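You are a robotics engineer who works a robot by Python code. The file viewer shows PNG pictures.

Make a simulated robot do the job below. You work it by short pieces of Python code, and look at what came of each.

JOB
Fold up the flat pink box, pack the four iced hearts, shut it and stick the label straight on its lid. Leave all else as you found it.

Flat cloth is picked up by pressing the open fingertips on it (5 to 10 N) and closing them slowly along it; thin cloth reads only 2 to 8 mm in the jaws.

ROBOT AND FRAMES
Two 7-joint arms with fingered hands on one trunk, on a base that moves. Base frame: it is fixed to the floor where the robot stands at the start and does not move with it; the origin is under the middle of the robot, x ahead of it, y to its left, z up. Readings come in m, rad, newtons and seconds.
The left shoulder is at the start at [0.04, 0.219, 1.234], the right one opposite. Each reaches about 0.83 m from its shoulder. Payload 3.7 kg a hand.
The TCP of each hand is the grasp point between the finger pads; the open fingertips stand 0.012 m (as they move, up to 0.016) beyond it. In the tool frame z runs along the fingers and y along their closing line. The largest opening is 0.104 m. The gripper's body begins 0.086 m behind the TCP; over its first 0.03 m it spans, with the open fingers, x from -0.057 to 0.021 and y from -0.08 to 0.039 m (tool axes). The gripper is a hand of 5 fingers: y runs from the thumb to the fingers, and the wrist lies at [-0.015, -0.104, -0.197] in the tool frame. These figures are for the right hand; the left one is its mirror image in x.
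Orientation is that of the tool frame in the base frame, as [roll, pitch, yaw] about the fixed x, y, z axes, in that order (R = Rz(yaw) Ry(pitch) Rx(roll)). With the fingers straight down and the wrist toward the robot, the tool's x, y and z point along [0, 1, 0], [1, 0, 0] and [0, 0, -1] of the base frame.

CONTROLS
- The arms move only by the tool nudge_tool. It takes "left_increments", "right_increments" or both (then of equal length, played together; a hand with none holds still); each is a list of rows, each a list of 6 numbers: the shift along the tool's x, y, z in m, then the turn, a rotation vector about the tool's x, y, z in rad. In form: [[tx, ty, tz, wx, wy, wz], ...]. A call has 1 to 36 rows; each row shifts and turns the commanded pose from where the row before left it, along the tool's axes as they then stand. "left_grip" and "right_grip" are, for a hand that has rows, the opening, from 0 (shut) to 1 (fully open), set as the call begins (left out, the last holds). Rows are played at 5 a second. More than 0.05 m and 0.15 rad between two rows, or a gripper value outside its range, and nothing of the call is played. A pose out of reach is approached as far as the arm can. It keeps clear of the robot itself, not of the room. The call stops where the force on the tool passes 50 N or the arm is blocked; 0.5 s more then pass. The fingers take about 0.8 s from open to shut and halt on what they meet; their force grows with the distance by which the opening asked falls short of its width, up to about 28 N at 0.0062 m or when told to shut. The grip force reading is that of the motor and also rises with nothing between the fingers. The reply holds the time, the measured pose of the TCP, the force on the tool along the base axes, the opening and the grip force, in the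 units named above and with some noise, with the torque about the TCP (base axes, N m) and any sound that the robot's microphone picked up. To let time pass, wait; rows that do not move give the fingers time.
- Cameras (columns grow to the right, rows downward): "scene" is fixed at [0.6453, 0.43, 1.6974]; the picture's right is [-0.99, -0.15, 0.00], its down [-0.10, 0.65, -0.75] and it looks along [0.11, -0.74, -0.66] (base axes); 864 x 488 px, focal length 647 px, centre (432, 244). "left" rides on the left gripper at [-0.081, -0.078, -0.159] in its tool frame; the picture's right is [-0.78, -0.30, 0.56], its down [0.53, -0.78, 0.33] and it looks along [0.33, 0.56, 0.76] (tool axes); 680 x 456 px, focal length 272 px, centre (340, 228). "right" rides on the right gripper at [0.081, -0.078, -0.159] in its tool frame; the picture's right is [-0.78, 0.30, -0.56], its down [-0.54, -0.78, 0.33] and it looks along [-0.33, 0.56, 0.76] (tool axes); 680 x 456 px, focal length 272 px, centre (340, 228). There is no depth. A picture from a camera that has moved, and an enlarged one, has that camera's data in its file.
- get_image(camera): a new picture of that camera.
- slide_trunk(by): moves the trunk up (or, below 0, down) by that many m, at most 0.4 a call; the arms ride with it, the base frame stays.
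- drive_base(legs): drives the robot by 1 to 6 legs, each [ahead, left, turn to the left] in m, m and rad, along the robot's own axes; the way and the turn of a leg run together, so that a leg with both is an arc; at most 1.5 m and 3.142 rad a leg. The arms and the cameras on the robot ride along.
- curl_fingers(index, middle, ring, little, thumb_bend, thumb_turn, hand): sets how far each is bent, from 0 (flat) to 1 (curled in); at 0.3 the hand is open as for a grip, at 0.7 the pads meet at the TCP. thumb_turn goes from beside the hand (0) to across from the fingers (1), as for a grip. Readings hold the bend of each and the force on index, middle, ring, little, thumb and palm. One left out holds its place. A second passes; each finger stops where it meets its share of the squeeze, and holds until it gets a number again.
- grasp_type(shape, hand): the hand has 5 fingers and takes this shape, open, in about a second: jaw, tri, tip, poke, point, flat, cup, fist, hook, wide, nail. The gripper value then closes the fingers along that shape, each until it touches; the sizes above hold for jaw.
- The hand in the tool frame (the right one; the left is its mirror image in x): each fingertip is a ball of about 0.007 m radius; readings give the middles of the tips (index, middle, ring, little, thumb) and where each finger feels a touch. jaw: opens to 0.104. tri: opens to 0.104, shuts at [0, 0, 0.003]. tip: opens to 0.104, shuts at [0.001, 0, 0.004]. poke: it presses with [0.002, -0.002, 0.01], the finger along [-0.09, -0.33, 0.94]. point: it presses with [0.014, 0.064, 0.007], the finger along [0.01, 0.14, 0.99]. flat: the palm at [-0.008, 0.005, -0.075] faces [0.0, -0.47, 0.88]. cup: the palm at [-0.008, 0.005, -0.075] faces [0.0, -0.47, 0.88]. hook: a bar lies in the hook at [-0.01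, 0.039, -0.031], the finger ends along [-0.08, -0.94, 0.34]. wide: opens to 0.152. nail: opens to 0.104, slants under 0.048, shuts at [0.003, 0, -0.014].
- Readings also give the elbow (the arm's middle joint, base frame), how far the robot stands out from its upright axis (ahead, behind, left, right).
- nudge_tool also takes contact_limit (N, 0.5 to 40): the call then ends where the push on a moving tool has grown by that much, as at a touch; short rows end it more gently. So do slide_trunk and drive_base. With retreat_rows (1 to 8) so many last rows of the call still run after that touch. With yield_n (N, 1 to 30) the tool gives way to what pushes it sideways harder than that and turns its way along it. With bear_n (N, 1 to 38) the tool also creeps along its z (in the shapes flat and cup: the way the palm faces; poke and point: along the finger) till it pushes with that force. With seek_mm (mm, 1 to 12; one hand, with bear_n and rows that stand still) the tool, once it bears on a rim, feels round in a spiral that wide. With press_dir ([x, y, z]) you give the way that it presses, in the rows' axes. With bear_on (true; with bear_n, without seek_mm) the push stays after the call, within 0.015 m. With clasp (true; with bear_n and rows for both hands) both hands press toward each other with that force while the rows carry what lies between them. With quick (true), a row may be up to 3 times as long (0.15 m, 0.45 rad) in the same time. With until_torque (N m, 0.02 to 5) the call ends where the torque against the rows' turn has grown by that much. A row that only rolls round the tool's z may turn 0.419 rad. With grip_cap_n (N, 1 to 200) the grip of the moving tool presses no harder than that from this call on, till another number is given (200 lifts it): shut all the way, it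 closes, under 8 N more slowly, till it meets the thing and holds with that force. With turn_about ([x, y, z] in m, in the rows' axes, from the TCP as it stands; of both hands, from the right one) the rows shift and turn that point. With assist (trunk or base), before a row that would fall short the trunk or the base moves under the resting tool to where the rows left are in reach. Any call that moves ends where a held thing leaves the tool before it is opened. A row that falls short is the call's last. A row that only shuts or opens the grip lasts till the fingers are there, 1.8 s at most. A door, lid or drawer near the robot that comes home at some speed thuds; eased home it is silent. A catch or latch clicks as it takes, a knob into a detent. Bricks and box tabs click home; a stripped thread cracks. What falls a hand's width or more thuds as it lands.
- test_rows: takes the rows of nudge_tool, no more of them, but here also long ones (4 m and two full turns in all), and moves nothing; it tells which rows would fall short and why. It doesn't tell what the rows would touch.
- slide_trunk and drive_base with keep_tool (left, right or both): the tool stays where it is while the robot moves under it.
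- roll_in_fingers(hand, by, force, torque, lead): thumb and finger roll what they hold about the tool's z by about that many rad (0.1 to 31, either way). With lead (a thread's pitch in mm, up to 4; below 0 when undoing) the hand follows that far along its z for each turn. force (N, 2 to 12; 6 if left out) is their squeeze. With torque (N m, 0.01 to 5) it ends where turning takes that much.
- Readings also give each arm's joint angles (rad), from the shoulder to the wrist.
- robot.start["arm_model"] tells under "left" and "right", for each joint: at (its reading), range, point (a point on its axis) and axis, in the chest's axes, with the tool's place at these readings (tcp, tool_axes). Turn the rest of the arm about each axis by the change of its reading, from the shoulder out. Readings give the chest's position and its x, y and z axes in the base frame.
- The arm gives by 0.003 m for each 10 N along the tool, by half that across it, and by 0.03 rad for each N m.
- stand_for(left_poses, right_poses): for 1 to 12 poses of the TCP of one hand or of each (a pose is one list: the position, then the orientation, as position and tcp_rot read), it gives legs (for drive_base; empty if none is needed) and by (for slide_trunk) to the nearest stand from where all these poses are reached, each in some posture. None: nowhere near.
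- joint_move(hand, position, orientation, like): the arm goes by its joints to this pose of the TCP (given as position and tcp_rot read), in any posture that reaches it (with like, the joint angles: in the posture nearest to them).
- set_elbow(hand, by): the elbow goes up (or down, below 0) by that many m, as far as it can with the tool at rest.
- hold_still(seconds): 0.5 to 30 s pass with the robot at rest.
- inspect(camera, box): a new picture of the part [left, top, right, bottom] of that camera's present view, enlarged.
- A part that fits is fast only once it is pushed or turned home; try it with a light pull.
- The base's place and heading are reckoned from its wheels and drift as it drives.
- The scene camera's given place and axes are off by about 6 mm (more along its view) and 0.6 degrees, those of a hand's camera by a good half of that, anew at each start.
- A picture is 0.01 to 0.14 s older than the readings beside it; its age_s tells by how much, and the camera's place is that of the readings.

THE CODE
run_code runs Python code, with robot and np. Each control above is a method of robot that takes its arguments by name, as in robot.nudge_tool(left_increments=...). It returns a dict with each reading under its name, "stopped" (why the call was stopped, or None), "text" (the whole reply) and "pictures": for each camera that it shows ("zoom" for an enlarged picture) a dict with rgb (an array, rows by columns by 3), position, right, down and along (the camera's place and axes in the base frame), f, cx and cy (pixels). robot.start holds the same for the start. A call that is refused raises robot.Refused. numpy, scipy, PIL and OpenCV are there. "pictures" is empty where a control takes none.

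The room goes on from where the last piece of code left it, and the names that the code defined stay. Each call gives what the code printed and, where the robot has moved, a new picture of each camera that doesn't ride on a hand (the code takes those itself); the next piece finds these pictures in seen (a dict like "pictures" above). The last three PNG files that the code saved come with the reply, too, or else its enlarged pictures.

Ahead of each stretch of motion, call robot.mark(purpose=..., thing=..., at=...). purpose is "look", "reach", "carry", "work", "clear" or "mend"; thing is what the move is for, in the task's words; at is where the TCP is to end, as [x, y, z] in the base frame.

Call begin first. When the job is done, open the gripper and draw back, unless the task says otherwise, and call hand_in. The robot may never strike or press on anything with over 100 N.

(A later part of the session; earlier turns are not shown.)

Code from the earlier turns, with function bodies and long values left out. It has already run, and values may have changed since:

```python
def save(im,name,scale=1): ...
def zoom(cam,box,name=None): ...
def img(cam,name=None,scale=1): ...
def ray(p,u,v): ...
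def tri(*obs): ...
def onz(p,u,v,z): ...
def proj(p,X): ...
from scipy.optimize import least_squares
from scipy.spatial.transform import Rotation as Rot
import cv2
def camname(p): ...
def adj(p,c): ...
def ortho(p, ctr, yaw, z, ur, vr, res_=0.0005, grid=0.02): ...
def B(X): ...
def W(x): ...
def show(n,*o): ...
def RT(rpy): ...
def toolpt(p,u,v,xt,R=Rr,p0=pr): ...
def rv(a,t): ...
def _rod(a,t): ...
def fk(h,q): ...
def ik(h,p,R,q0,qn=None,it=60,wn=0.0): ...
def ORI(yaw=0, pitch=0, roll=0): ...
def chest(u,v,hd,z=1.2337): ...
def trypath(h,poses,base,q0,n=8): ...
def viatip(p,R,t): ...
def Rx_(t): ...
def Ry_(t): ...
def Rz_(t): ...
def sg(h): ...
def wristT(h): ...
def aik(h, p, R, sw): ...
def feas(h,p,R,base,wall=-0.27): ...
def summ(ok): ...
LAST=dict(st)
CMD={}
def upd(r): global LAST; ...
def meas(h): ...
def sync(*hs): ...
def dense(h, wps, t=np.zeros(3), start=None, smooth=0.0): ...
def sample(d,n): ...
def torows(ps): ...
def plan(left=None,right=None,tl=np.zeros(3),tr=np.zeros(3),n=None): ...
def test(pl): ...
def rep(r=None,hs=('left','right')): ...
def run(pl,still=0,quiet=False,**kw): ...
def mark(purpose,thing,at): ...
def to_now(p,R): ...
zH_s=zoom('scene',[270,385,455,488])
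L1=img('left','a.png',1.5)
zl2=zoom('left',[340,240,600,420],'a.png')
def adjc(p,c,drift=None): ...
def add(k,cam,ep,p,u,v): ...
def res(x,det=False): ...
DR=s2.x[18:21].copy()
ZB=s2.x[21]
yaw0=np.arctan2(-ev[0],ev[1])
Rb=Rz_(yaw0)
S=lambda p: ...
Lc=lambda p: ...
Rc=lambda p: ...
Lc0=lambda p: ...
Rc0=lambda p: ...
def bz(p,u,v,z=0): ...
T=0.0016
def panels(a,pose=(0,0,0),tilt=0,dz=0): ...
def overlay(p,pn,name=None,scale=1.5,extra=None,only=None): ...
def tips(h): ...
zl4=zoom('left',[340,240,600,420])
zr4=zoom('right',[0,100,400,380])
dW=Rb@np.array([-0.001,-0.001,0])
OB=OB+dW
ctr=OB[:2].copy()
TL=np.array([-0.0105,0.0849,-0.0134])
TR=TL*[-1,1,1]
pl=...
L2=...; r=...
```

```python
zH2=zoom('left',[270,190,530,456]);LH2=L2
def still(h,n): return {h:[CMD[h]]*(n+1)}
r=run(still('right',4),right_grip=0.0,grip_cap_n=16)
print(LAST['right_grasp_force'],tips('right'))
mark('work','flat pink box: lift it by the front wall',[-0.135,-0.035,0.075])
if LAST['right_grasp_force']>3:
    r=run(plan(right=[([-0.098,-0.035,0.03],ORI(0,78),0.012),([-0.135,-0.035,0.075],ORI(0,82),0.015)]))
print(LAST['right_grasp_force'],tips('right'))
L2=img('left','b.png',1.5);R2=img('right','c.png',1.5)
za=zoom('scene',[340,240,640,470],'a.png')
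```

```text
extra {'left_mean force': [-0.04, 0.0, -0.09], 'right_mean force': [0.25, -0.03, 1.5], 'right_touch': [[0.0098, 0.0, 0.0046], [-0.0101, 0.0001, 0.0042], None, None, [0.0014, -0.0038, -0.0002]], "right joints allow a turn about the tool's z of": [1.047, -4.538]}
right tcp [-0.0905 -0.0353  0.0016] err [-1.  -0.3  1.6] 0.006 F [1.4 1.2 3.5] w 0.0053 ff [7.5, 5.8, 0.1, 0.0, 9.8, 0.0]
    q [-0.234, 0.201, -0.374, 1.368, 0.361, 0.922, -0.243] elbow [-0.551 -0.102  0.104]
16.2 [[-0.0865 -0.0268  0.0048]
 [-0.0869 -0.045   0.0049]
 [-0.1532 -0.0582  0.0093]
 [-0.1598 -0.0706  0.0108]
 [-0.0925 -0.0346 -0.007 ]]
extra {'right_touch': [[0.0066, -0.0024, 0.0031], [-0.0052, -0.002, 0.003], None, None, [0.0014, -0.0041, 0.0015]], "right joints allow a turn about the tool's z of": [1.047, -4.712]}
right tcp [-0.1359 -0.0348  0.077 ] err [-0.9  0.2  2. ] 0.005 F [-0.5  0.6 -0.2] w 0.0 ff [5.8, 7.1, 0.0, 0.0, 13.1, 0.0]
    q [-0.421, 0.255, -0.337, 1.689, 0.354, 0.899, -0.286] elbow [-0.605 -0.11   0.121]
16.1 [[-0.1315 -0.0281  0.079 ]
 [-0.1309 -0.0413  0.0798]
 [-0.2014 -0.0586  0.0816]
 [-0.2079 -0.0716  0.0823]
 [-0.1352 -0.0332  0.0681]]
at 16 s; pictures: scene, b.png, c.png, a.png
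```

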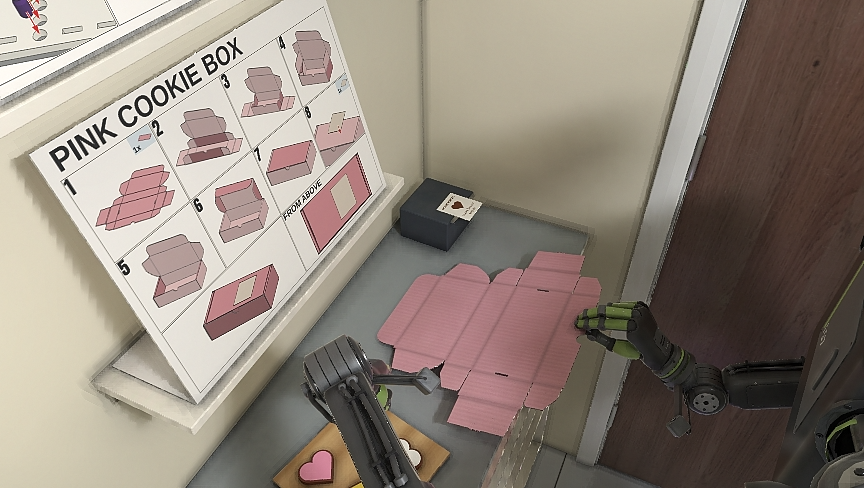

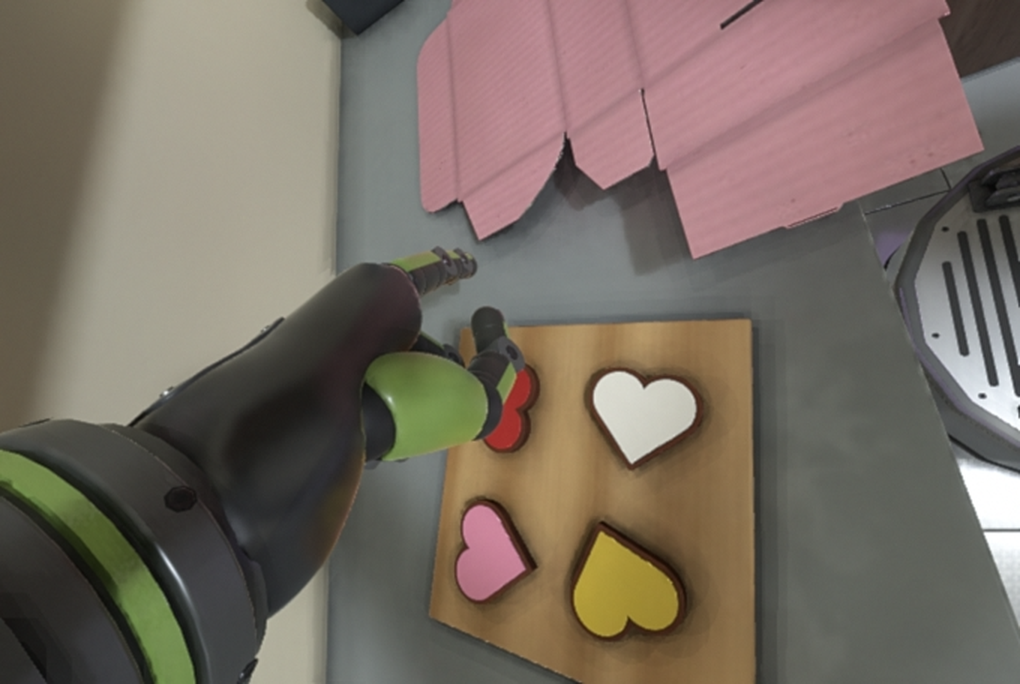

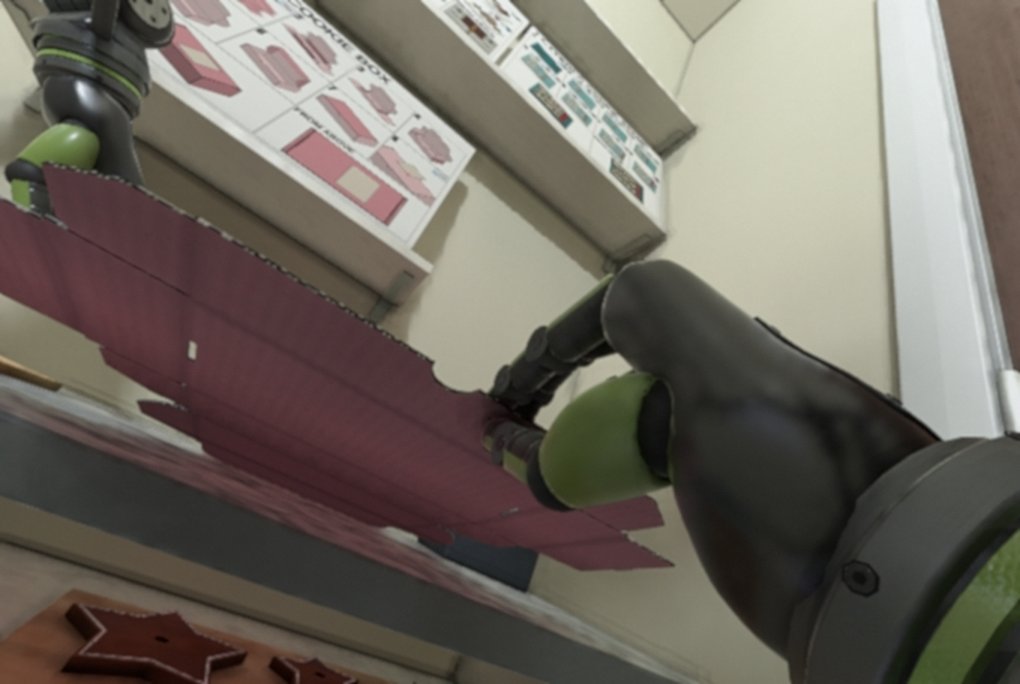

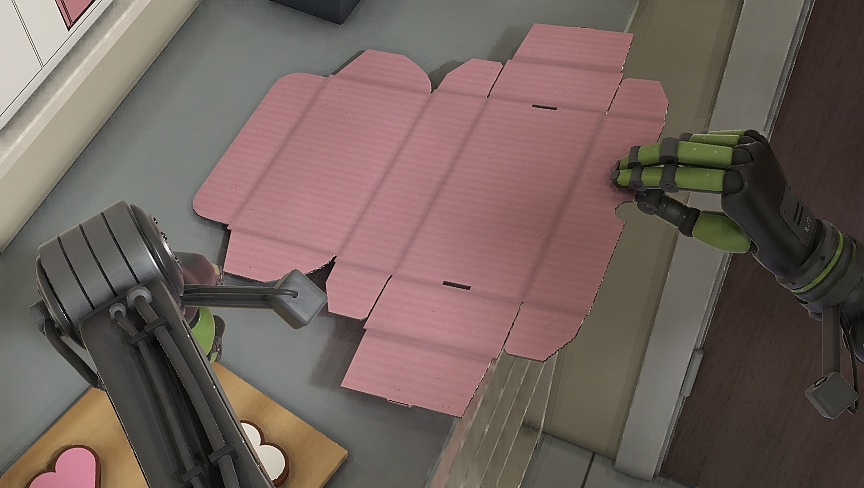

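```python
def panels6(a):
    pn=panels(a);R=Rot.from_euler('xyz',[a.get('roll',0),a.get('tilt',0),a.get('yaw',0)],degrees=True).as_matrix();t=np.array([a.get('u',0),a.get('v',0),a.get('z',0)])/1000
    M=np.eye(4);M[:3,:3]=R;M[:3,3]=t
    out={k:P@R.T+t for k,P in pn.items() if k!='_'};out['_']={k:M@F for k,F in pn['_'].items()};return out
def fit(a0,free,picks,sig=None,verbose=True):
    # picks: (cam,scale,[(panel,idx or (x,y),u,v),...])
    def f(x,det=False):
        a=dict(a0);a.update(zip(free,x));pn=panels6(a);r=[]
        for p,sc,L in picks:
            for n,i,u,v in L:
                X=pn[n][i] if isinstance(i,int) else (pn['_'][n]@np.array([i[0]/1000,i[1]/1000,0,1]))[:3]
                e=proj(p,W(X))[0]-np.array([u,v])/sc
                e=e*((W(X)-p['position'])@p['along'])/p['f']*1000
                if det and np.linalg.norm(e)>2: print('  resid mm',n,i,np.round(e,1))
                r+=list(e)
        for k,xx in zip(free,x): r.append((xx-a0.get(k,0))/(sig or {}).get(k,40))
        return np.array(r)
    s_=least_squares(f,[a0.get(k,0) for k in free],loss='soft_l1')
    a=dict(a0);a.update(zip(free,[float(x) for x in s_.x]));f(s_.x,verbose)
    sd=np.sqrt(np.diag(np.linalg.pinv(s_.jac.T@s_.jac)))
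    if verbose: print('fit',{k:'%.1f±%.1f'%(a[k],e) for k,e in zip(free,sd)},'rms %.2f'%np.sqrt(np.mean(s_.fun**2)))
    return a
A1=fit(dict(u=-45,z=50,tilt=15),['u','v','z','roll','tilt','yaw','F','B','lid','oL','oR','dL'],
 [(S(za),1,[('iL',3,461,417),('iL',2,341,386),('iR',2,535,24),('iR',3,633,33),('dL',5,224,271),('dR',5,368,50),('lid',2,228,225),('lid',3,331,75),('lid',1,335,257),('lid',0,431,92),('base',2,391,275),('base',3,522,303),('base',1,488,97),('base',0,607,113),('eBL',3,328,313),('eFL',3,545,361),('F',2,584,321)]),
  (Lc(L2),1.5,[('iL',3,983,151),('iL',2,694,258),('dL',5,479,240),('lid',2,459,199),('lid',1,567,131),('base',2,642,89),('eBL',3,603,189)]),
  (Rc(R2),1.5,[('eFL',3,44,165),('iR',3,674,565),('iR',2,580,570)])])
pn=panels6(A1)
for k in('F','base','B','lid','dL','eBL','iL'): print(k,np.round(pn[k]*1000).tolist())
overlay(S(za),pn,'a.png');overlay(Rc(R2),pn,'b.png')
```

```text
resid mm dL 5 [-2.2 -0.2]
  resid mm lid 1 [ 1.7 -1.5]
  resid mm lid 0 [0.7 3.1]
  resid mm base 3 [-2.8 -0.4]
  resid mm base 0 [-2.3 -0.4]
  resid mm eFL 3 [-2.1  1.6]
  resid mm F 2 [ 2.4 -1.5]
  resid mm base 2 [ 2.3 -0.9]
fit {'u': '-48.1±0.3', 'v': '-0.8±0.6', 'z': '50.6±1.0', 'roll': '0.2±0.3', 'tilt': '14.4±0.5', 'yaw': '-1.0±0.1', 'F': '-5.2±2.7', 'B': '0.6±2.3', 'lid': '3.9±3.0', 'oL': '-1.0±0.8', 'oR': '0.3±0.8', 'dL': '-0.9±2.0'} rms 1.08
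F [[-99.0, -103.0, 62.0], [-95.0, 104.0, 63.0], [-145.0, 104.0, 71.0], [-149.0, -103.0, 70.0]]
base [[-99.0, -105.0, 62.0], [-1.0, -107.0, 37.0], [2.0, 104.0, 38.0], [-95.0, 106.0, 63.0]]
B [[-1.0, -105.0, 37.0], [2.0, 102.0, 38.0], [51.0, 101.0, 25.0], [48.0, -106.0, 25.0]]
lid [[48.0, -99.0, 25.0], [51.0, 95.0, 25.0], [149.0, 93.0, 8.0], [146.0, -101.0, 8.0]]
dL [[53.0, 95.0, 25.0], [56.0, 105.0, 24.0], [64.0, 115.0, 23.0], [79.0, 127.0, 20.0], [97.0, 137.0, 17.0], [132.0, 136.0, 11.0], [145.0, 93.0, 9.0]]
eBL [[5.0, 102.0, 37.0], [6.0, 145.0, 37.0], [10.0, 149.0, 36.0], [35.0, 148.0, 30.0], [49.0, 123.0, 26.0], [50.0, 101.0, 26.0]]
iL [[-93.0, 161.0, 62.0], [2.0, 159.0, 37.0], [-0.0, 208.0, 37.0], [-90.0, 209.0, 60.0]]
at 16 s; pictures: a.png, b.png
```

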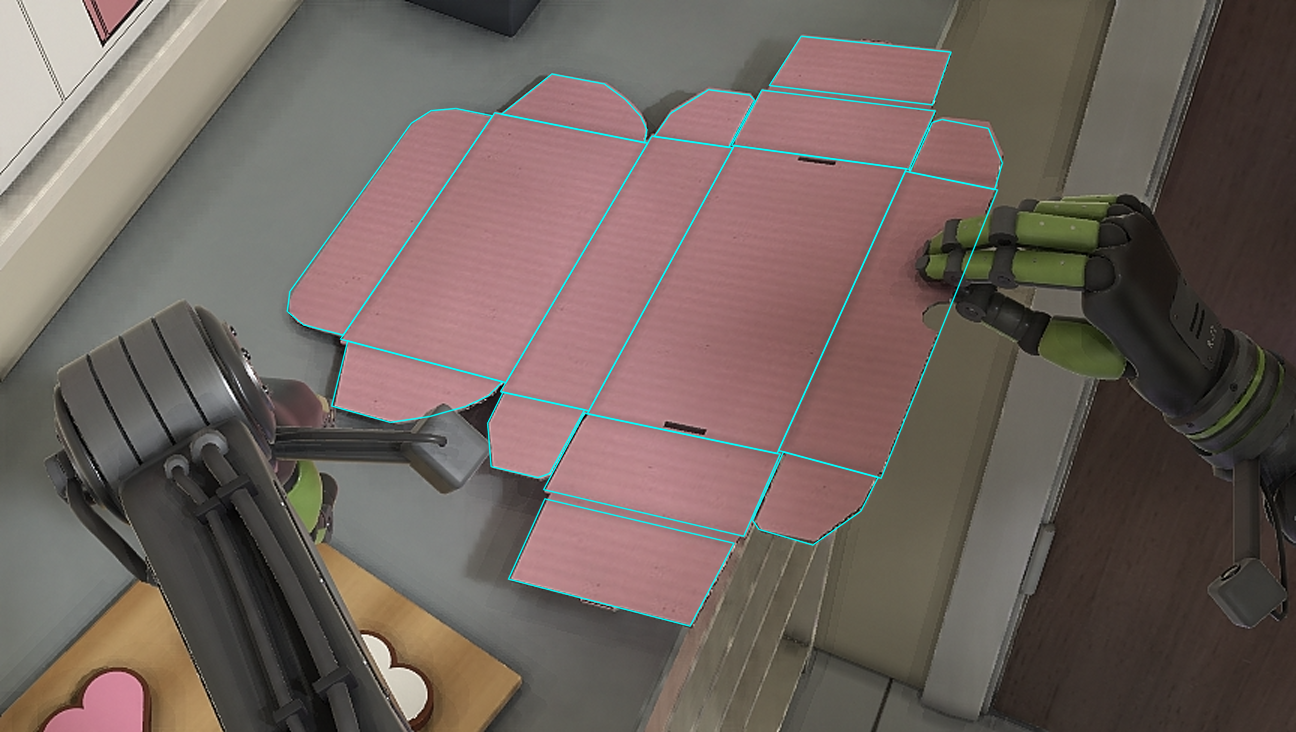

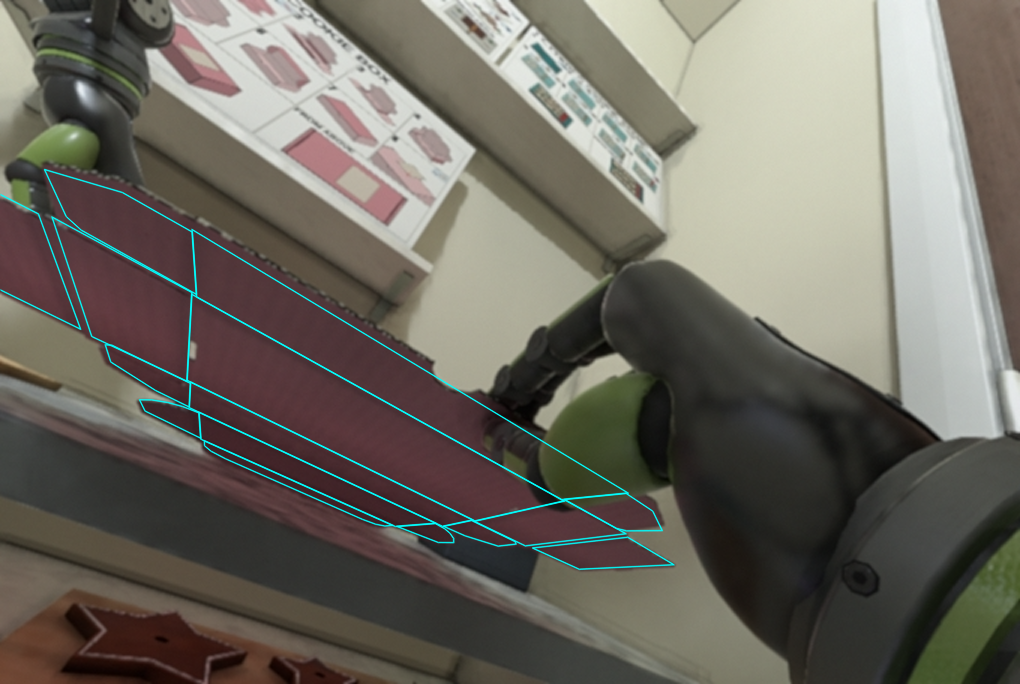

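```python
save(zH2['rgb'],'a.png',1.3);save(zH_s['rgb'],'b.png')
def chain(P,r,n=4):
    o=[]
    for i in range(len(P)-1):
        for f in np.linspace(0,1,n+1)[(i>0):]: o.append(np.r_[np.array(P[i])*(1-f)+np.array(P[i+1])*f,r[i]*(1-f)+r[i+1]*f])
    return np.array(o)
def body_parts():
    d={}
    d['palm']=np.vstack([chain([(x,0.026,-0.084),(x*0.6-0.006,-0.045,-0.127)],[0.014,0.022],5) for x in(0.010,-0.008,-0.026,-0.042)])
    d['wrist']=chain([(-0.015,-0.065,-0.145),(-0.015,-0.104,-0.197)],[0.038,0.058],3)
    d['cam']=chain([(0.081,-0.078,-0.159),(0.02,-0.075,-0.155)],[0.022,0.012],3)
    return d
def curled(x,dz=0): return chain([(x,0.032,-0.080),(x,0.022,-0.036+dz),(x,-0.005,-0.040+dz),(x,-0.009,-0.058+dz)],[0.011,0.010,0.009,0.007],3)
def hand_stick(h):
    d=body_parts()
    ch=chain([(0.010,0.028,-0.076),(0.010,0.060,-0.046),(0.0103,0.076,-0.027),(0.0105,0.0849,-0.0134)],[0.011,0.0095,0.0085,0.007],4)
    d['shaft']=ch[:-3];d['tip']=ch[-3:]
    d['thumb']=chain([(0.005,-0.033,-0.080),(0.015,-0.015,-0.040),(0.018,0.010,-0.022),(0.018,0.031,-0.027)],[0.018,0.012,0.0095,0.0075])
    d['fist']=np.vstack([curled(-0.011),curled(-0.028,-0.003),curled(-0.044,-0.010)])
    if h=='left':
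        for k in d: d[k]=d[k]*[-1,1,1,1]
    return d
def polydist(X,P):
    n=np.cross(P[1]-P[0],P[-1]-P[0]);n/=np.linalg.norm(n);h=(X-P[0])@n;Q=X-np.outer(h,n)
    ins=np.ones(len(X),bool);dm=np.full(len(X),9.)
    for a,b in zip(P,np.roll(P,-1,0)):
        e=b-a;ins&=(np.cross(e,Q-a)@n)>=0
        t=np.clip((X-a)@e/(e@e),0,1);dm=np.minimum(dm,np.linalg.norm(X-a-np.outer(t,e),axis=1))
    return np.where(ins,abs(h),dm)-T/2
def boxd(X,lo,hi): return np.linalg.norm(np.maximum(0,np.maximum(np.array(lo)-X,X-np.array(hi))),axis=1)
HEARTS={'red':(0.128,0.252),'white':(0.037,0.270),'pink':(0.140,0.337),'yellow':(0.060,0.350)}
def roomd(X):
    d={'table':boxd(X,(-0.079,-0.35,-0.022),(0.31,0.82,-T)),'shelves':boxd(X,(-0.085,-0.35,-0.9),(0.31,0.82,-0.07)),'wallR':X[:,1]+0.35,'wallB':0.304-X[:,0],'ledge':boxd(X,(0.168,-0.35,0.283),(0.31,0.48,0.7)),
       'disp':boxd(X,(0.165,-0.30,0),(0.278,-0.176,0.074)),'label':boxd(X,(0.130,-0.268,0.073),(0.206,-0.2,0.077))}
    if HEARTS: d['hearts']=np.min([np.hypot(np.maximum(0,np.hypot(X[:,0]-a,X[:,1]-b)-0.031),np.maximum(0,X[:,2]-0.020)) for a,b in HEARTS.values()],0)
    d['board']=boxd(X,(-0.02,0.2,0),(0.2,0.41,0.006))
    return d
def clear(model,p,R,pn=None,lim=0.010,other=None):
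    out=[]
    for k,Sg in model.items():
        X=p+Sg[:,:3]@R.T;r=Sg[:,3];D=roomd(X)
        if pn: D.update({n:polydist(X,P) for n,P in pn.items() if n!='_'})
        if other is not None: D['other']=(np.linalg.norm(X[:,None]-other[None,:,:3],axis=2)-other[None,:,3]).min(1)
        for n,dd in D.items():
            m=(dd-r).min()
            if m<lim: out.append((round(m*1000,1),k,n))
    return ' '.join('%s-%s:%.0f'%(k,n,m) for m,k,n in sorted(out))
def placed(model,p,R): return np.vstack([np.c_[p+Sg[:,:3]@R.T,Sg[:,3]] for Sg in model.values()])
HL=hand_stick('left');HR=hand_stick('right')
def cl(h,tip,R,pn=None,**k):
    t=TL if h=='left' else TR
    return clear(HL if h=='left' else HR,np.array(tip)-R@t,R,pn,**k)
im=overlay(Rc(R2),{},None)
sp=placed(HL,*meas('left'))
for X in sp:
    uv=proj(Rc(R2),W(X[:3]))[0]*1.5;dd=(W(X[:3])-R2['position'])@R2['along'];cv2.circle(im,(int(uv[0]),int(uv[1])),int(X[3]/dd*R2['f']*1.5),(0,255,255),1)
save(im[:350,:400],'c.png',2)
for tip,R in [([0.112,0.150,0.014],ORI(-80,-3)),([0.112,0.128,0.014],ORI(-80,-3)),([0.112,0.118,0.028],ORI(-80,13)),([0.112,0.11,0.04],ORI(-80,20))]:
    print(tip,cl('left',tip,R,lim=0.02))
```

```text
[0.112, 0.15, 0.014] thumb-hearts:7 tip-table:9 thumb-board:11 fist-hearts:11 shaft-table:18 thumb-table:19
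[0.112, 0.128, 0.014] tip-table:9 thumb-board:11 fist-hearts:16 thumb-hearts:17 shaft-table:18 thumb-table:19
[0.112, 0.118, 0.028] thumb-board:7 fist-hearts:7 thumb-hearts:11 thumb-table:12 fist-board:19
[0.112, 0.11, 0.04] thumb-board:10 fist-hearts:12 thumb-hearts:13 thumb-table:15 fist-board:19
at 16 s; pictures: a.png, b.png, c.png
```

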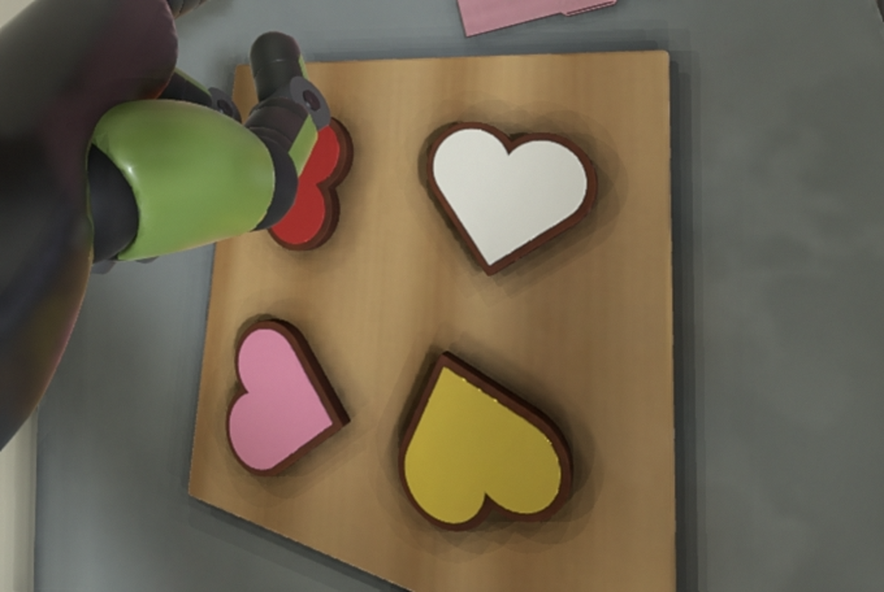

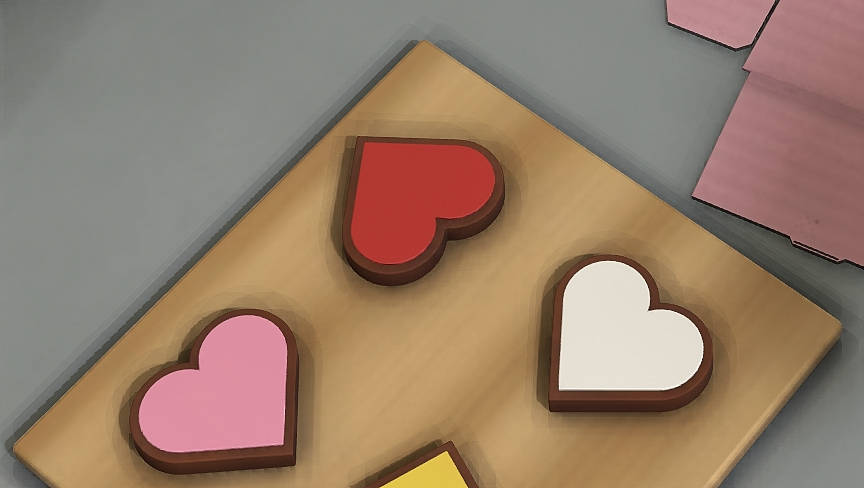

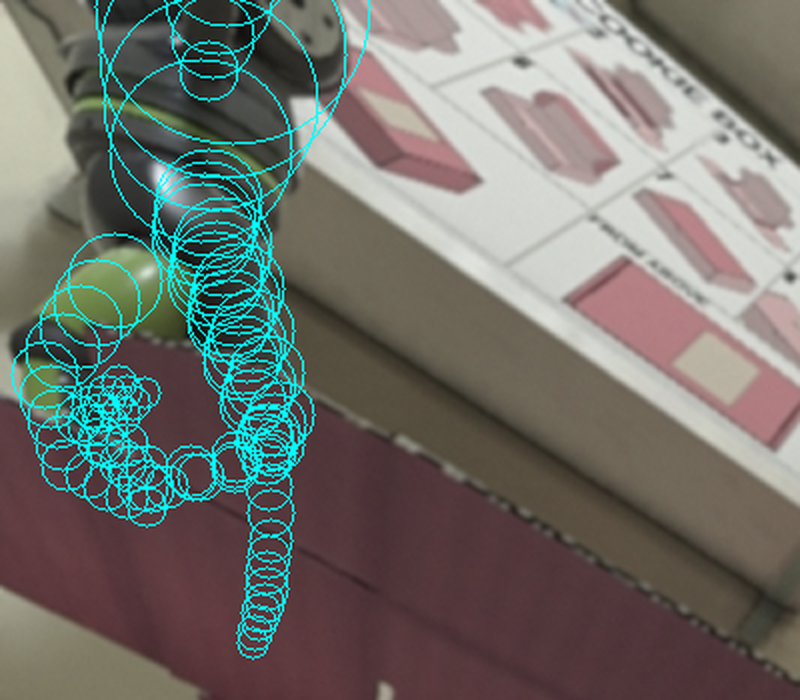

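```python
HP={}
for n,a,b in [('white tip',(491,265),(559,389)),('white notch',(508,153),(650,309)),('pink tip',(333,423),(283,445)),('pink notch',(245,391),(198,369)),('yellow tip',(447,367),(447,451)),('board',(667,51),(838,320))]:
    HP[n]=B(show(n,(Lc(zH2),a[0]/1.3,a[1]/1.3),(S(zH_s),*b)))
mark('work','flat pink box: lift it by the front wall',[-0.108,-0.035,0.145])
pl=plan(right=[([-0.108,-0.035,0.145],ORI(0,70),0.015)],left=[([0.114,0.162,0.022],ORI(-80,-4),0.015)],tl=TL)
print(cl('left',[0.114,0.162,0.022],ORI(-80,-4),lim=0.015))
r=test(pl)
```

```text
white tip [0.0496 0.2961 0.0138] [0.0005 0.0005]
white notch [0.0372 0.2586 0.0115] [0.0007 0.0007]
pink tip [0.1176 0.3477 0.0137] [0.0008 0.0008]
pink notch [0.1551 0.3372 0.0151] [0.0017 0.0017]
yellow tip [0.0709 0.3286 0.0137] [0.0004 0.0004]
board [-0.0179  0.2332  0.0053] [0.0003 0.0003]
thumb-hearts:8
rows 6 TEST: every row is in reach
left fingertips at the last pose, as now bent (base frame): [[0.797, -0.189, 0.844], [0.828, -0.102, 0.894], [0.843, -0.102, 0.899], [0.855, -0.104, 0.904], [0.796, -0.136, 0.861]]
right fingertips at the last pose, as now bent (base frame): [[0.533, -0.307, 0.968], [0.528, -0.321, 0.968], [0.458, -0.318, 0.984], [0.45, -0.328, 0.986], [0.525, -0.311, 0.957]]
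at 16 s; pictures: scene
```

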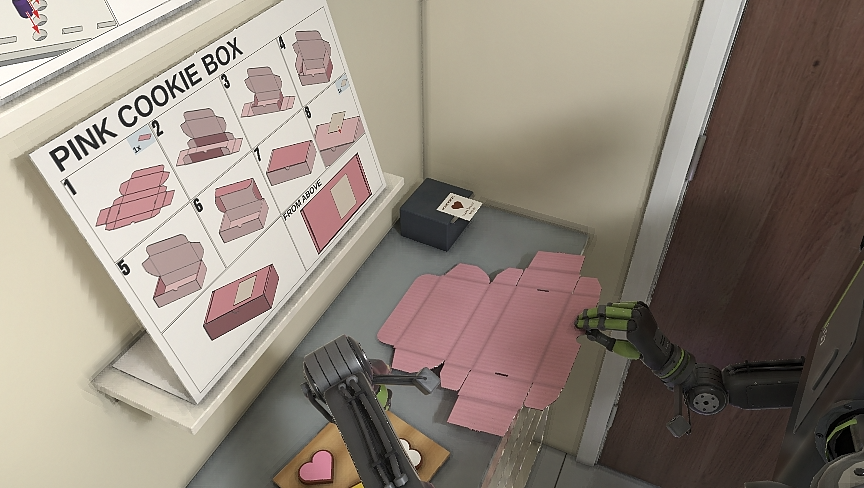

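```python
r=run(pl)
print(tips('left')[0])
L2=img('left');R2=img('right');za=zoom('scene',[340,220,640,450])
A2=dict(A1);A2.update(u=-28,z=101,tilt=26,F=-5,lid=4)
pn=panels6(A2)
save(za['rgb'],'a.png');save(L2['rgb'],'b.png',1.5);overlay(Rc(R2),pn,'c.png')
```

```text
extra {'right_touch': [[0.0103, -0.0028, 0.002], [-0.0068, -0.0023, 0.0035], None, None, [0.0018, -0.0036, 0.0014]], "left joints allow a turn about the tool's z of": [0.349, -2.793], "right joints allow a turn about the tool's z of": [0.349, -4.538]}
left tcp [0.1103 0.2489 0.0132] err [ 0.8  0.8 -1.4] 0.003 F [ 0.1 -0.2  0.5] w 0.042 ff [0.0, 0.1, 0.1, 0.0, 0.0, 0.1]
    q [1.019, 0.447, -1.058, 0.892, 1.532, -1.112, -1.047] elbow [-0.153  0.467  0.266]
right tcp [-0.1083 -0.0349  0.1442] err [-0.3  0.1 -0.8] 0.002 F [ 0.2 -0.2 -0.5] w 0.0 ff [6.9, 7.3, 0.1, 0.1, 14.2, 0.0]
    q [-0.485, 0.166, -0.202, 2.112, 0.45, 0.286, -0.419] elbow [-0.624 -0.081  0.126]
[0.1149 0.1628 0.0208]
at 17 s; pictures: scene, a.png, b.png, c.png
```

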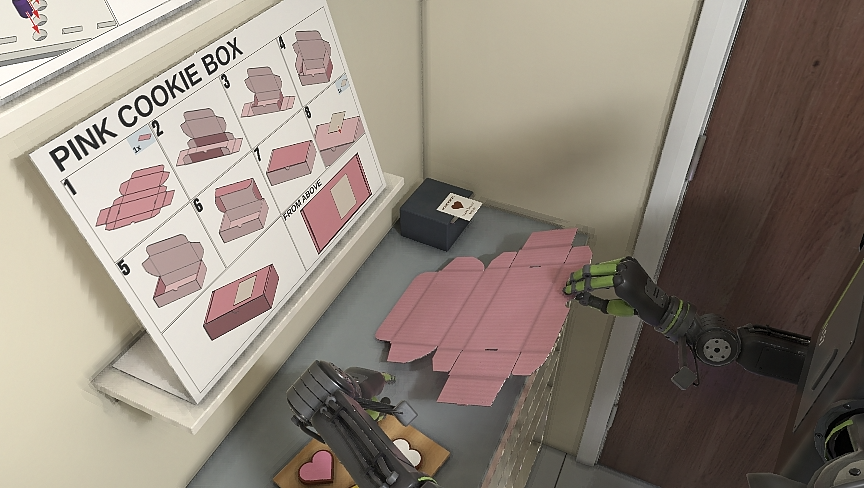

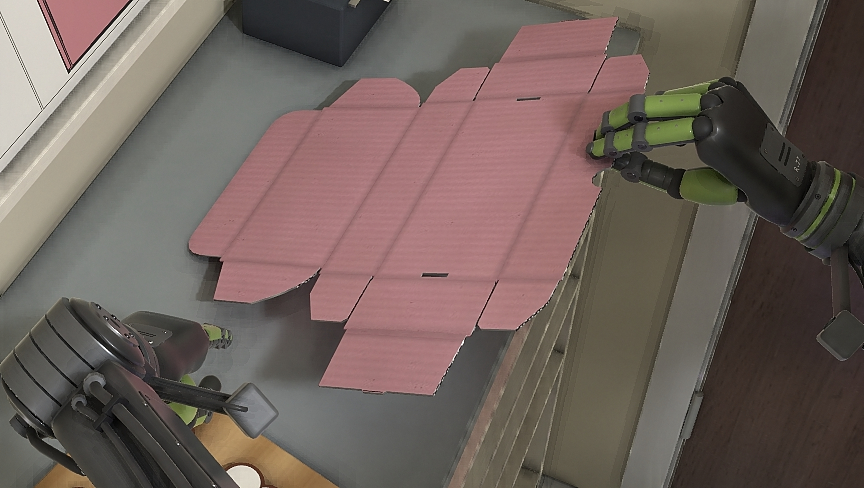

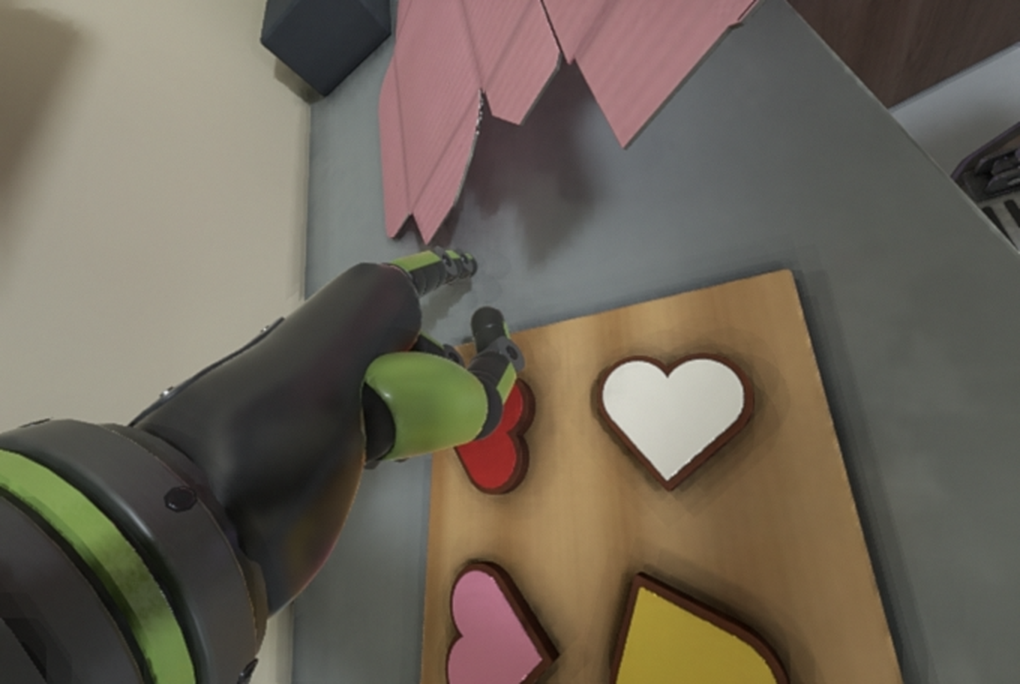

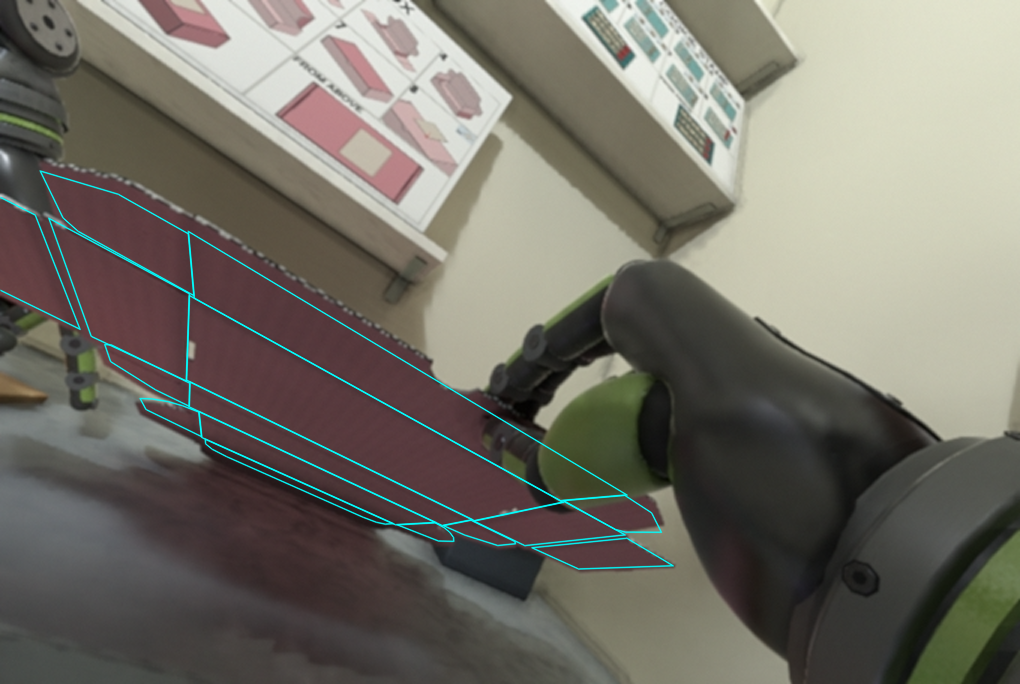

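```python
A2=fit(A2,['u','v','z','roll','tilt','yaw','F','B','lid'],
 [(S(za),1,[('iL',3,435,395),('iL',2,319,386),('iR',2,523,26),('iR',3,618,16),('dL',5,214,300),('dL',4,251,302),('dR',5,361,79),('lid',2,219,258),('eBL',3,311,320),('eFL',3,516,329),('eFR',3,642,55)]),
  (Lc(L2),1.5,[('iL',2,624,148),('dL',5,427,244),('eBL',3,493,119)]),
  (Rc(R2),1.5,[('eFL',3,42,161),('iR',3,674,565),('iR',2,580,569)])])
pn=panels6(A2)
for k in('F','base','dL','tuck'): print(k,np.round(pn[k]*1000).tolist())
def roomd(X):
    d={'table':boxd(X,(-0.079,-0.35,-0.022),(0.31,0.82,-T)),'shelves':boxd(X,(-0.085,-0.35,-0.9),(0.31,0.82,-0.07)),'wallR':X[:,1]+0.35,'wallB':0.304-X[:,0],'ledge':boxd(X,(0.168,-0.35,0.283),(0.31,0.48,0.7)),
       'disp':boxd(X,(0.165,-0.30,0),(0.278,-0.176,0.074)),'label':boxd(X,(0.130,-0.268,0.073),(0.206,-0.2,0.077))}
    if HEARTS: d['hearts']=np.min([np.hypot(np.maximum(0,np.hypot(X[:,0]-a,X[:,1]-b)-0.029),np.maximum(0,X[:,2]-0.015)) for a,b in HEARTS.values()],0)
    c,s_=np.cos(np.radians(-12)),np.sin(np.radians(-12));Y=X-[-0.018,0.233,0]
    d['board']=boxd(np.c_[c*Y[:,0]+s_*Y[:,1],-s_*Y[:,0]+c*Y[:,1],Y[:,2]],(0,0,0),(0.18,0.18,0.0055))
    return d
HEARTS={'red':(0.130,0.258),'white':(0.041,0.272),'pink':(0.142,0.341),'yellow':(0.060,0.353)}
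for tip,R in [([0.110,0.140,0.013],ORI(-82,-2)),([0.110,0.127,0.013],ORI(-82,0)),([0.108,0.118,0.022],ORI(-82,8)),([0.108,0.113,0.027],ORI(-82,13))]:
    print(tip,cl('left',tip,R,pn,lim=0.012))
```

```text
resid mm eBL 3 [-0.1 -2.3]
  resid mm eBL 3 [11.6  1.5]
  resid mm eFL 3 [3.2 0.1]
fit {'u': '-28.9±0.4', 'v': '-0.7±0.5', 'z': '102.5±0.7', 'roll': '0.3±0.2', 'tilt': '26.4±0.7', 'yaw': '-0.8±0.1', 'F': '-0.8±2.7', 'B': '2.6±3.1', 'lid': '-0.2±4.4'} rms 1.99
F [[-76.0, -104.0, 124.0], [-73.0, 103.0, 125.0], [-118.0, 104.0, 147.0], [-122.0, -103.0, 146.0]]
base [[-76.0, -106.0, 124.0], [14.0, -107.0, 79.0], [18.0, 104.0, 80.0], [-73.0, 105.0, 125.0]]
dL [[66.0, 95.0, 58.0], [69.0, 106.0, 57.0], [76.0, 116.0, 54.0], [90.0, 128.0, 48.0], [106.0, 137.0, 40.0], [138.0, 137.0, 26.0], [151.0, 94.0, 21.0]]
tuck [[151.0, -97.0, 18.0], [155.0, 91.0, 19.0], [177.0, 90.0, 8.0], [190.0, 84.0, 3.0], [196.0, 70.0, -0.0], [193.0, -78.0, -1.0], [187.0, -92.0, 2.0], [174.0, -98.0, 8.0]]
[0.11, 0.14, 0.013] shaft-dL:6 tip-table:8 thumb-board:9 tip-dL:10
[0.11, 0.127, 0.013] shaft-dL:-3 tip-table:8 tip-dL:9 thumb-board:9
[0.108, 0.118, 0.022] shaft-dL:-8 tip-dL:2 thumb-board:11
[0.108, 0.113, 0.027] shaft-dL:-8 tip-dL:-2 thumb-board:10 thumb-table:11
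at 17 s; pictures: none, as the robot has not moved
```

```python
mark('reach','lid of the pink box (finger under its flap)',[0.10,0.2,0.02])
r=run(plan(left=[([0.111,0.140,0.012],ORI(-82,0),0.012),([0.110,0.127,0.014],ORI(-82,4),0.008),([0.109,0.118,0.021],ORI(-82,9),0.008),([0.109,0.113,0.027],ORI(-82,13),0.008)],tl=TL))
TC=np.array([0,-0.002,0.040])
p,R=CMD['right'];print('crease now',p+R@TC)
mark('work','front wall of the pink box',[-0.138,-0.035,0.0])
r=run(plan(right=[([-0.094,-0.035,0.065],ORI(0,83),0.02),([-0.099,-0.035,0.004],ORI(0,94),0.02)],tr=TC))
L2=img('left');R2=img('right');za=zoom('scene',[340,220,640,450])
save(za['rgb'],'a.png');save(L2['rgb'],'b.png',1.5);save(R2['rgb'],'c.png',1.5)
```

```text
extra {'right_touch': [[0.0089, -0.0007, 0.0022], [-0.0062, -0.0037, 0.0028], None, None, [0.0018, -0.0042, 0.0022]], "left joints allow a turn about the tool's z of": [0.175, -0.524]}
left tcp [ 0.109   0.1943 -0.0044] err [0.7 0.9 0.7] 0.001 F [-0.7 -0.5 -0.4] w 0.042 ff [0.1, 0.1, 0.1, 0.0, 0.0, 0.0]
    q [0.922, 0.349, -0.922, 0.735, 1.768, -1.021, -1.381] elbow [-0.165  0.437  0.241]
crease now [-0.0711 -0.035   0.1294]
extra {'right_touch': [[0.0089, -0.0029, 0.0036], [-0.0073, -0.0031, 0.0032], None, None, [0.0022, -0.0044, 0.0024]], "right joints allow a turn about the tool's z of": [2.094, -5.236]}
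right tcp [-0.1384 -0.0353  0.0038] err [ 0.6 -0.3  0.6] 0.005 F [-1.   0.4  0.1] w 0.0 ff [5.2, 8.5, 0.0, 0.0, 13.1, 0.0]
    q [-0.159, 0.164, -0.421, 1.031, 0.279, 1.482, -0.168] elbow [-0.527 -0.09   0.096]
at 21 s; pictures: scene, a.png, b.png, c.png
```

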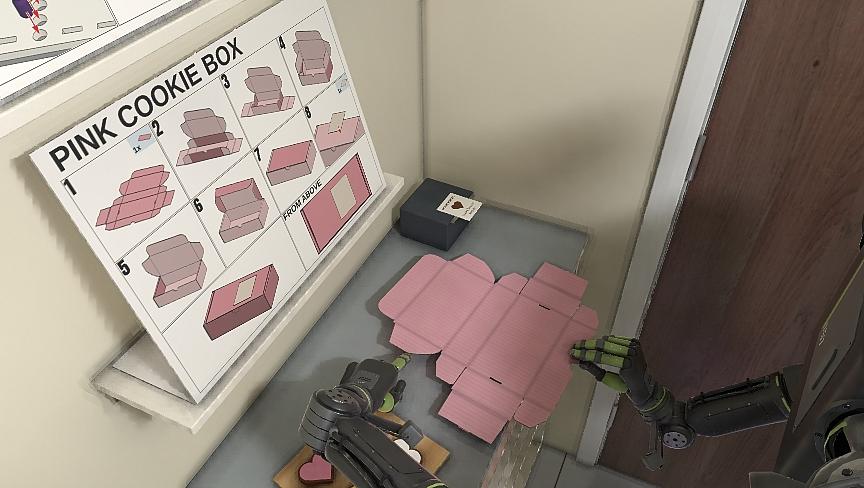

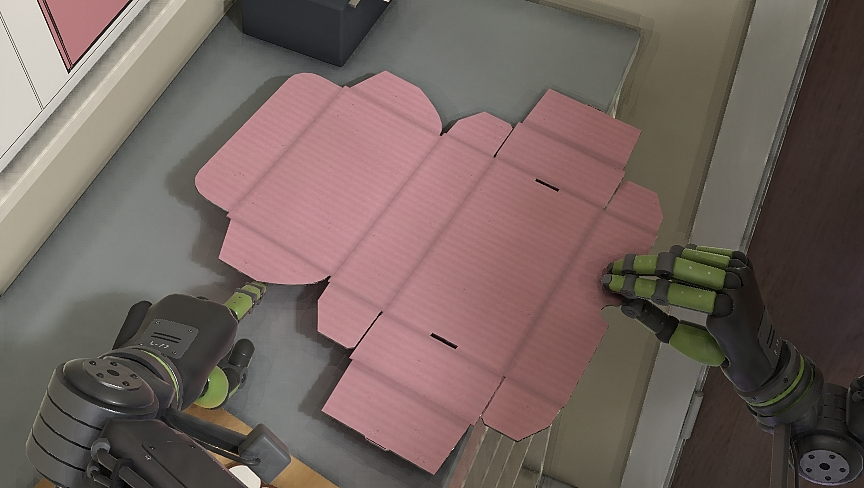

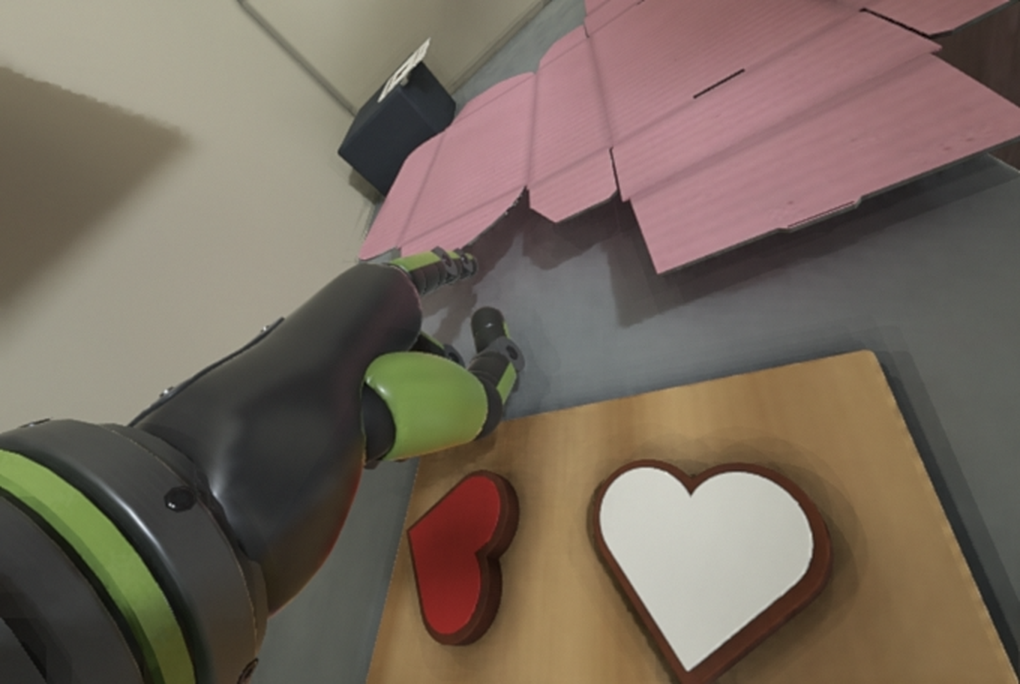

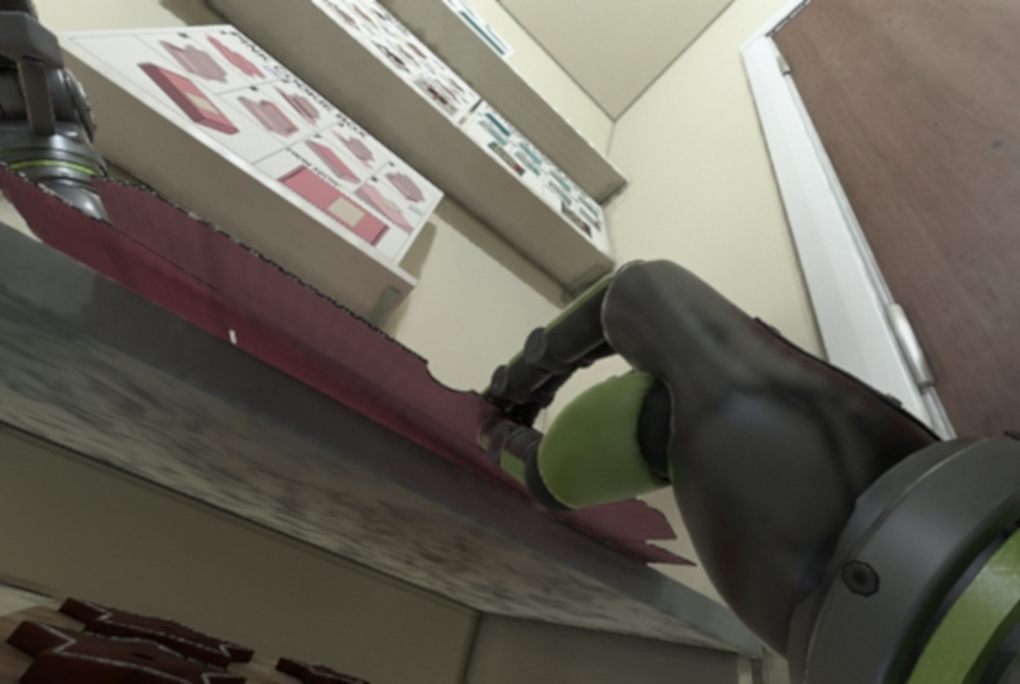

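```python
A3=fit(dict(u=-49,z=10,tilt=-9,yaw=-4),['u','v','z','roll','tilt','yaw','F','B','lid','dL'],
 [(S(za),1,[('iL',3,434,474),('iL',2,322,410),('iR',2,549,89),('iR',3,641,130),('dL',5,220,258),('dR',5,385,71),('lid',2,227,215),('eBL',3,319,331),('eFL',3,517,440),('eFR',3,657,194),('eBR',3,485,112),('F',2,562,410)]),
  (Lc(L2),1.5,[('iL',2,659,273),('eBL',3,557,223),('oL',3,941,48)]),
  (Rc(R2),1.5,[('iR',3,695,564)])])
pn=panels6(A3)
for k in('F','base','dL'): print(k,np.round(pn[k]*1000).tolist())
print(tips('left')[0],tips('right'));print(clear(HL,*meas('left'),pn))
overlay(S(za),pn,'a.png',extra=tips('left')[:1])
zb=zoom('scene',[375,320,455,390],'b.png')
```

```text
resid mm eBR 3 [ 0.1 -2.4]
fit {'u': '-46.3±0.3', 'v': '-9.8±0.9', 'z': '14.3±1.0', 'roll': '3.3±0.2', 'tilt': '-5.3±0.9', 'yaw': '-5.9±0.1', 'F': '-7.1±2.8', 'B': '-4.4±3.1', 'lid': '6.5±4.0', 'dL': '5.7±3.1'} rms 0.90
F [[-106.0, -107.0, 3.0], [-86.0, 98.0, 15.0], [-135.0, 104.0, 4.0], [-155.0, -102.0, -8.0]]
base [[-107.0, -109.0, 3.0], [-7.0, -120.0, 12.0], [14.0, 90.0, 24.0], [-86.0, 100.0, 15.0]]
dL [[66.0, 76.0, 25.0], [69.0, 87.0, 27.0], [78.0, 96.0, 29.0], [94.0, 106.0, 33.0], [113.0, 114.0, 37.0], [147.0, 110.0, 42.0], [157.0, 66.0, 37.0]]
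[0.1095 0.114  0.0276] [[-0.1351 -0.0263  0.007 ]
 [-0.1349 -0.0423  0.0046]
 [-0.204  -0.0594 -0.0048]
 [-0.2099 -0.0722 -0.0062]
 [-0.1361 -0.0322 -0.0046]]
tip-dL:-1 shaft-dL:1
at 21 s; pictures: a.png, b.png
```

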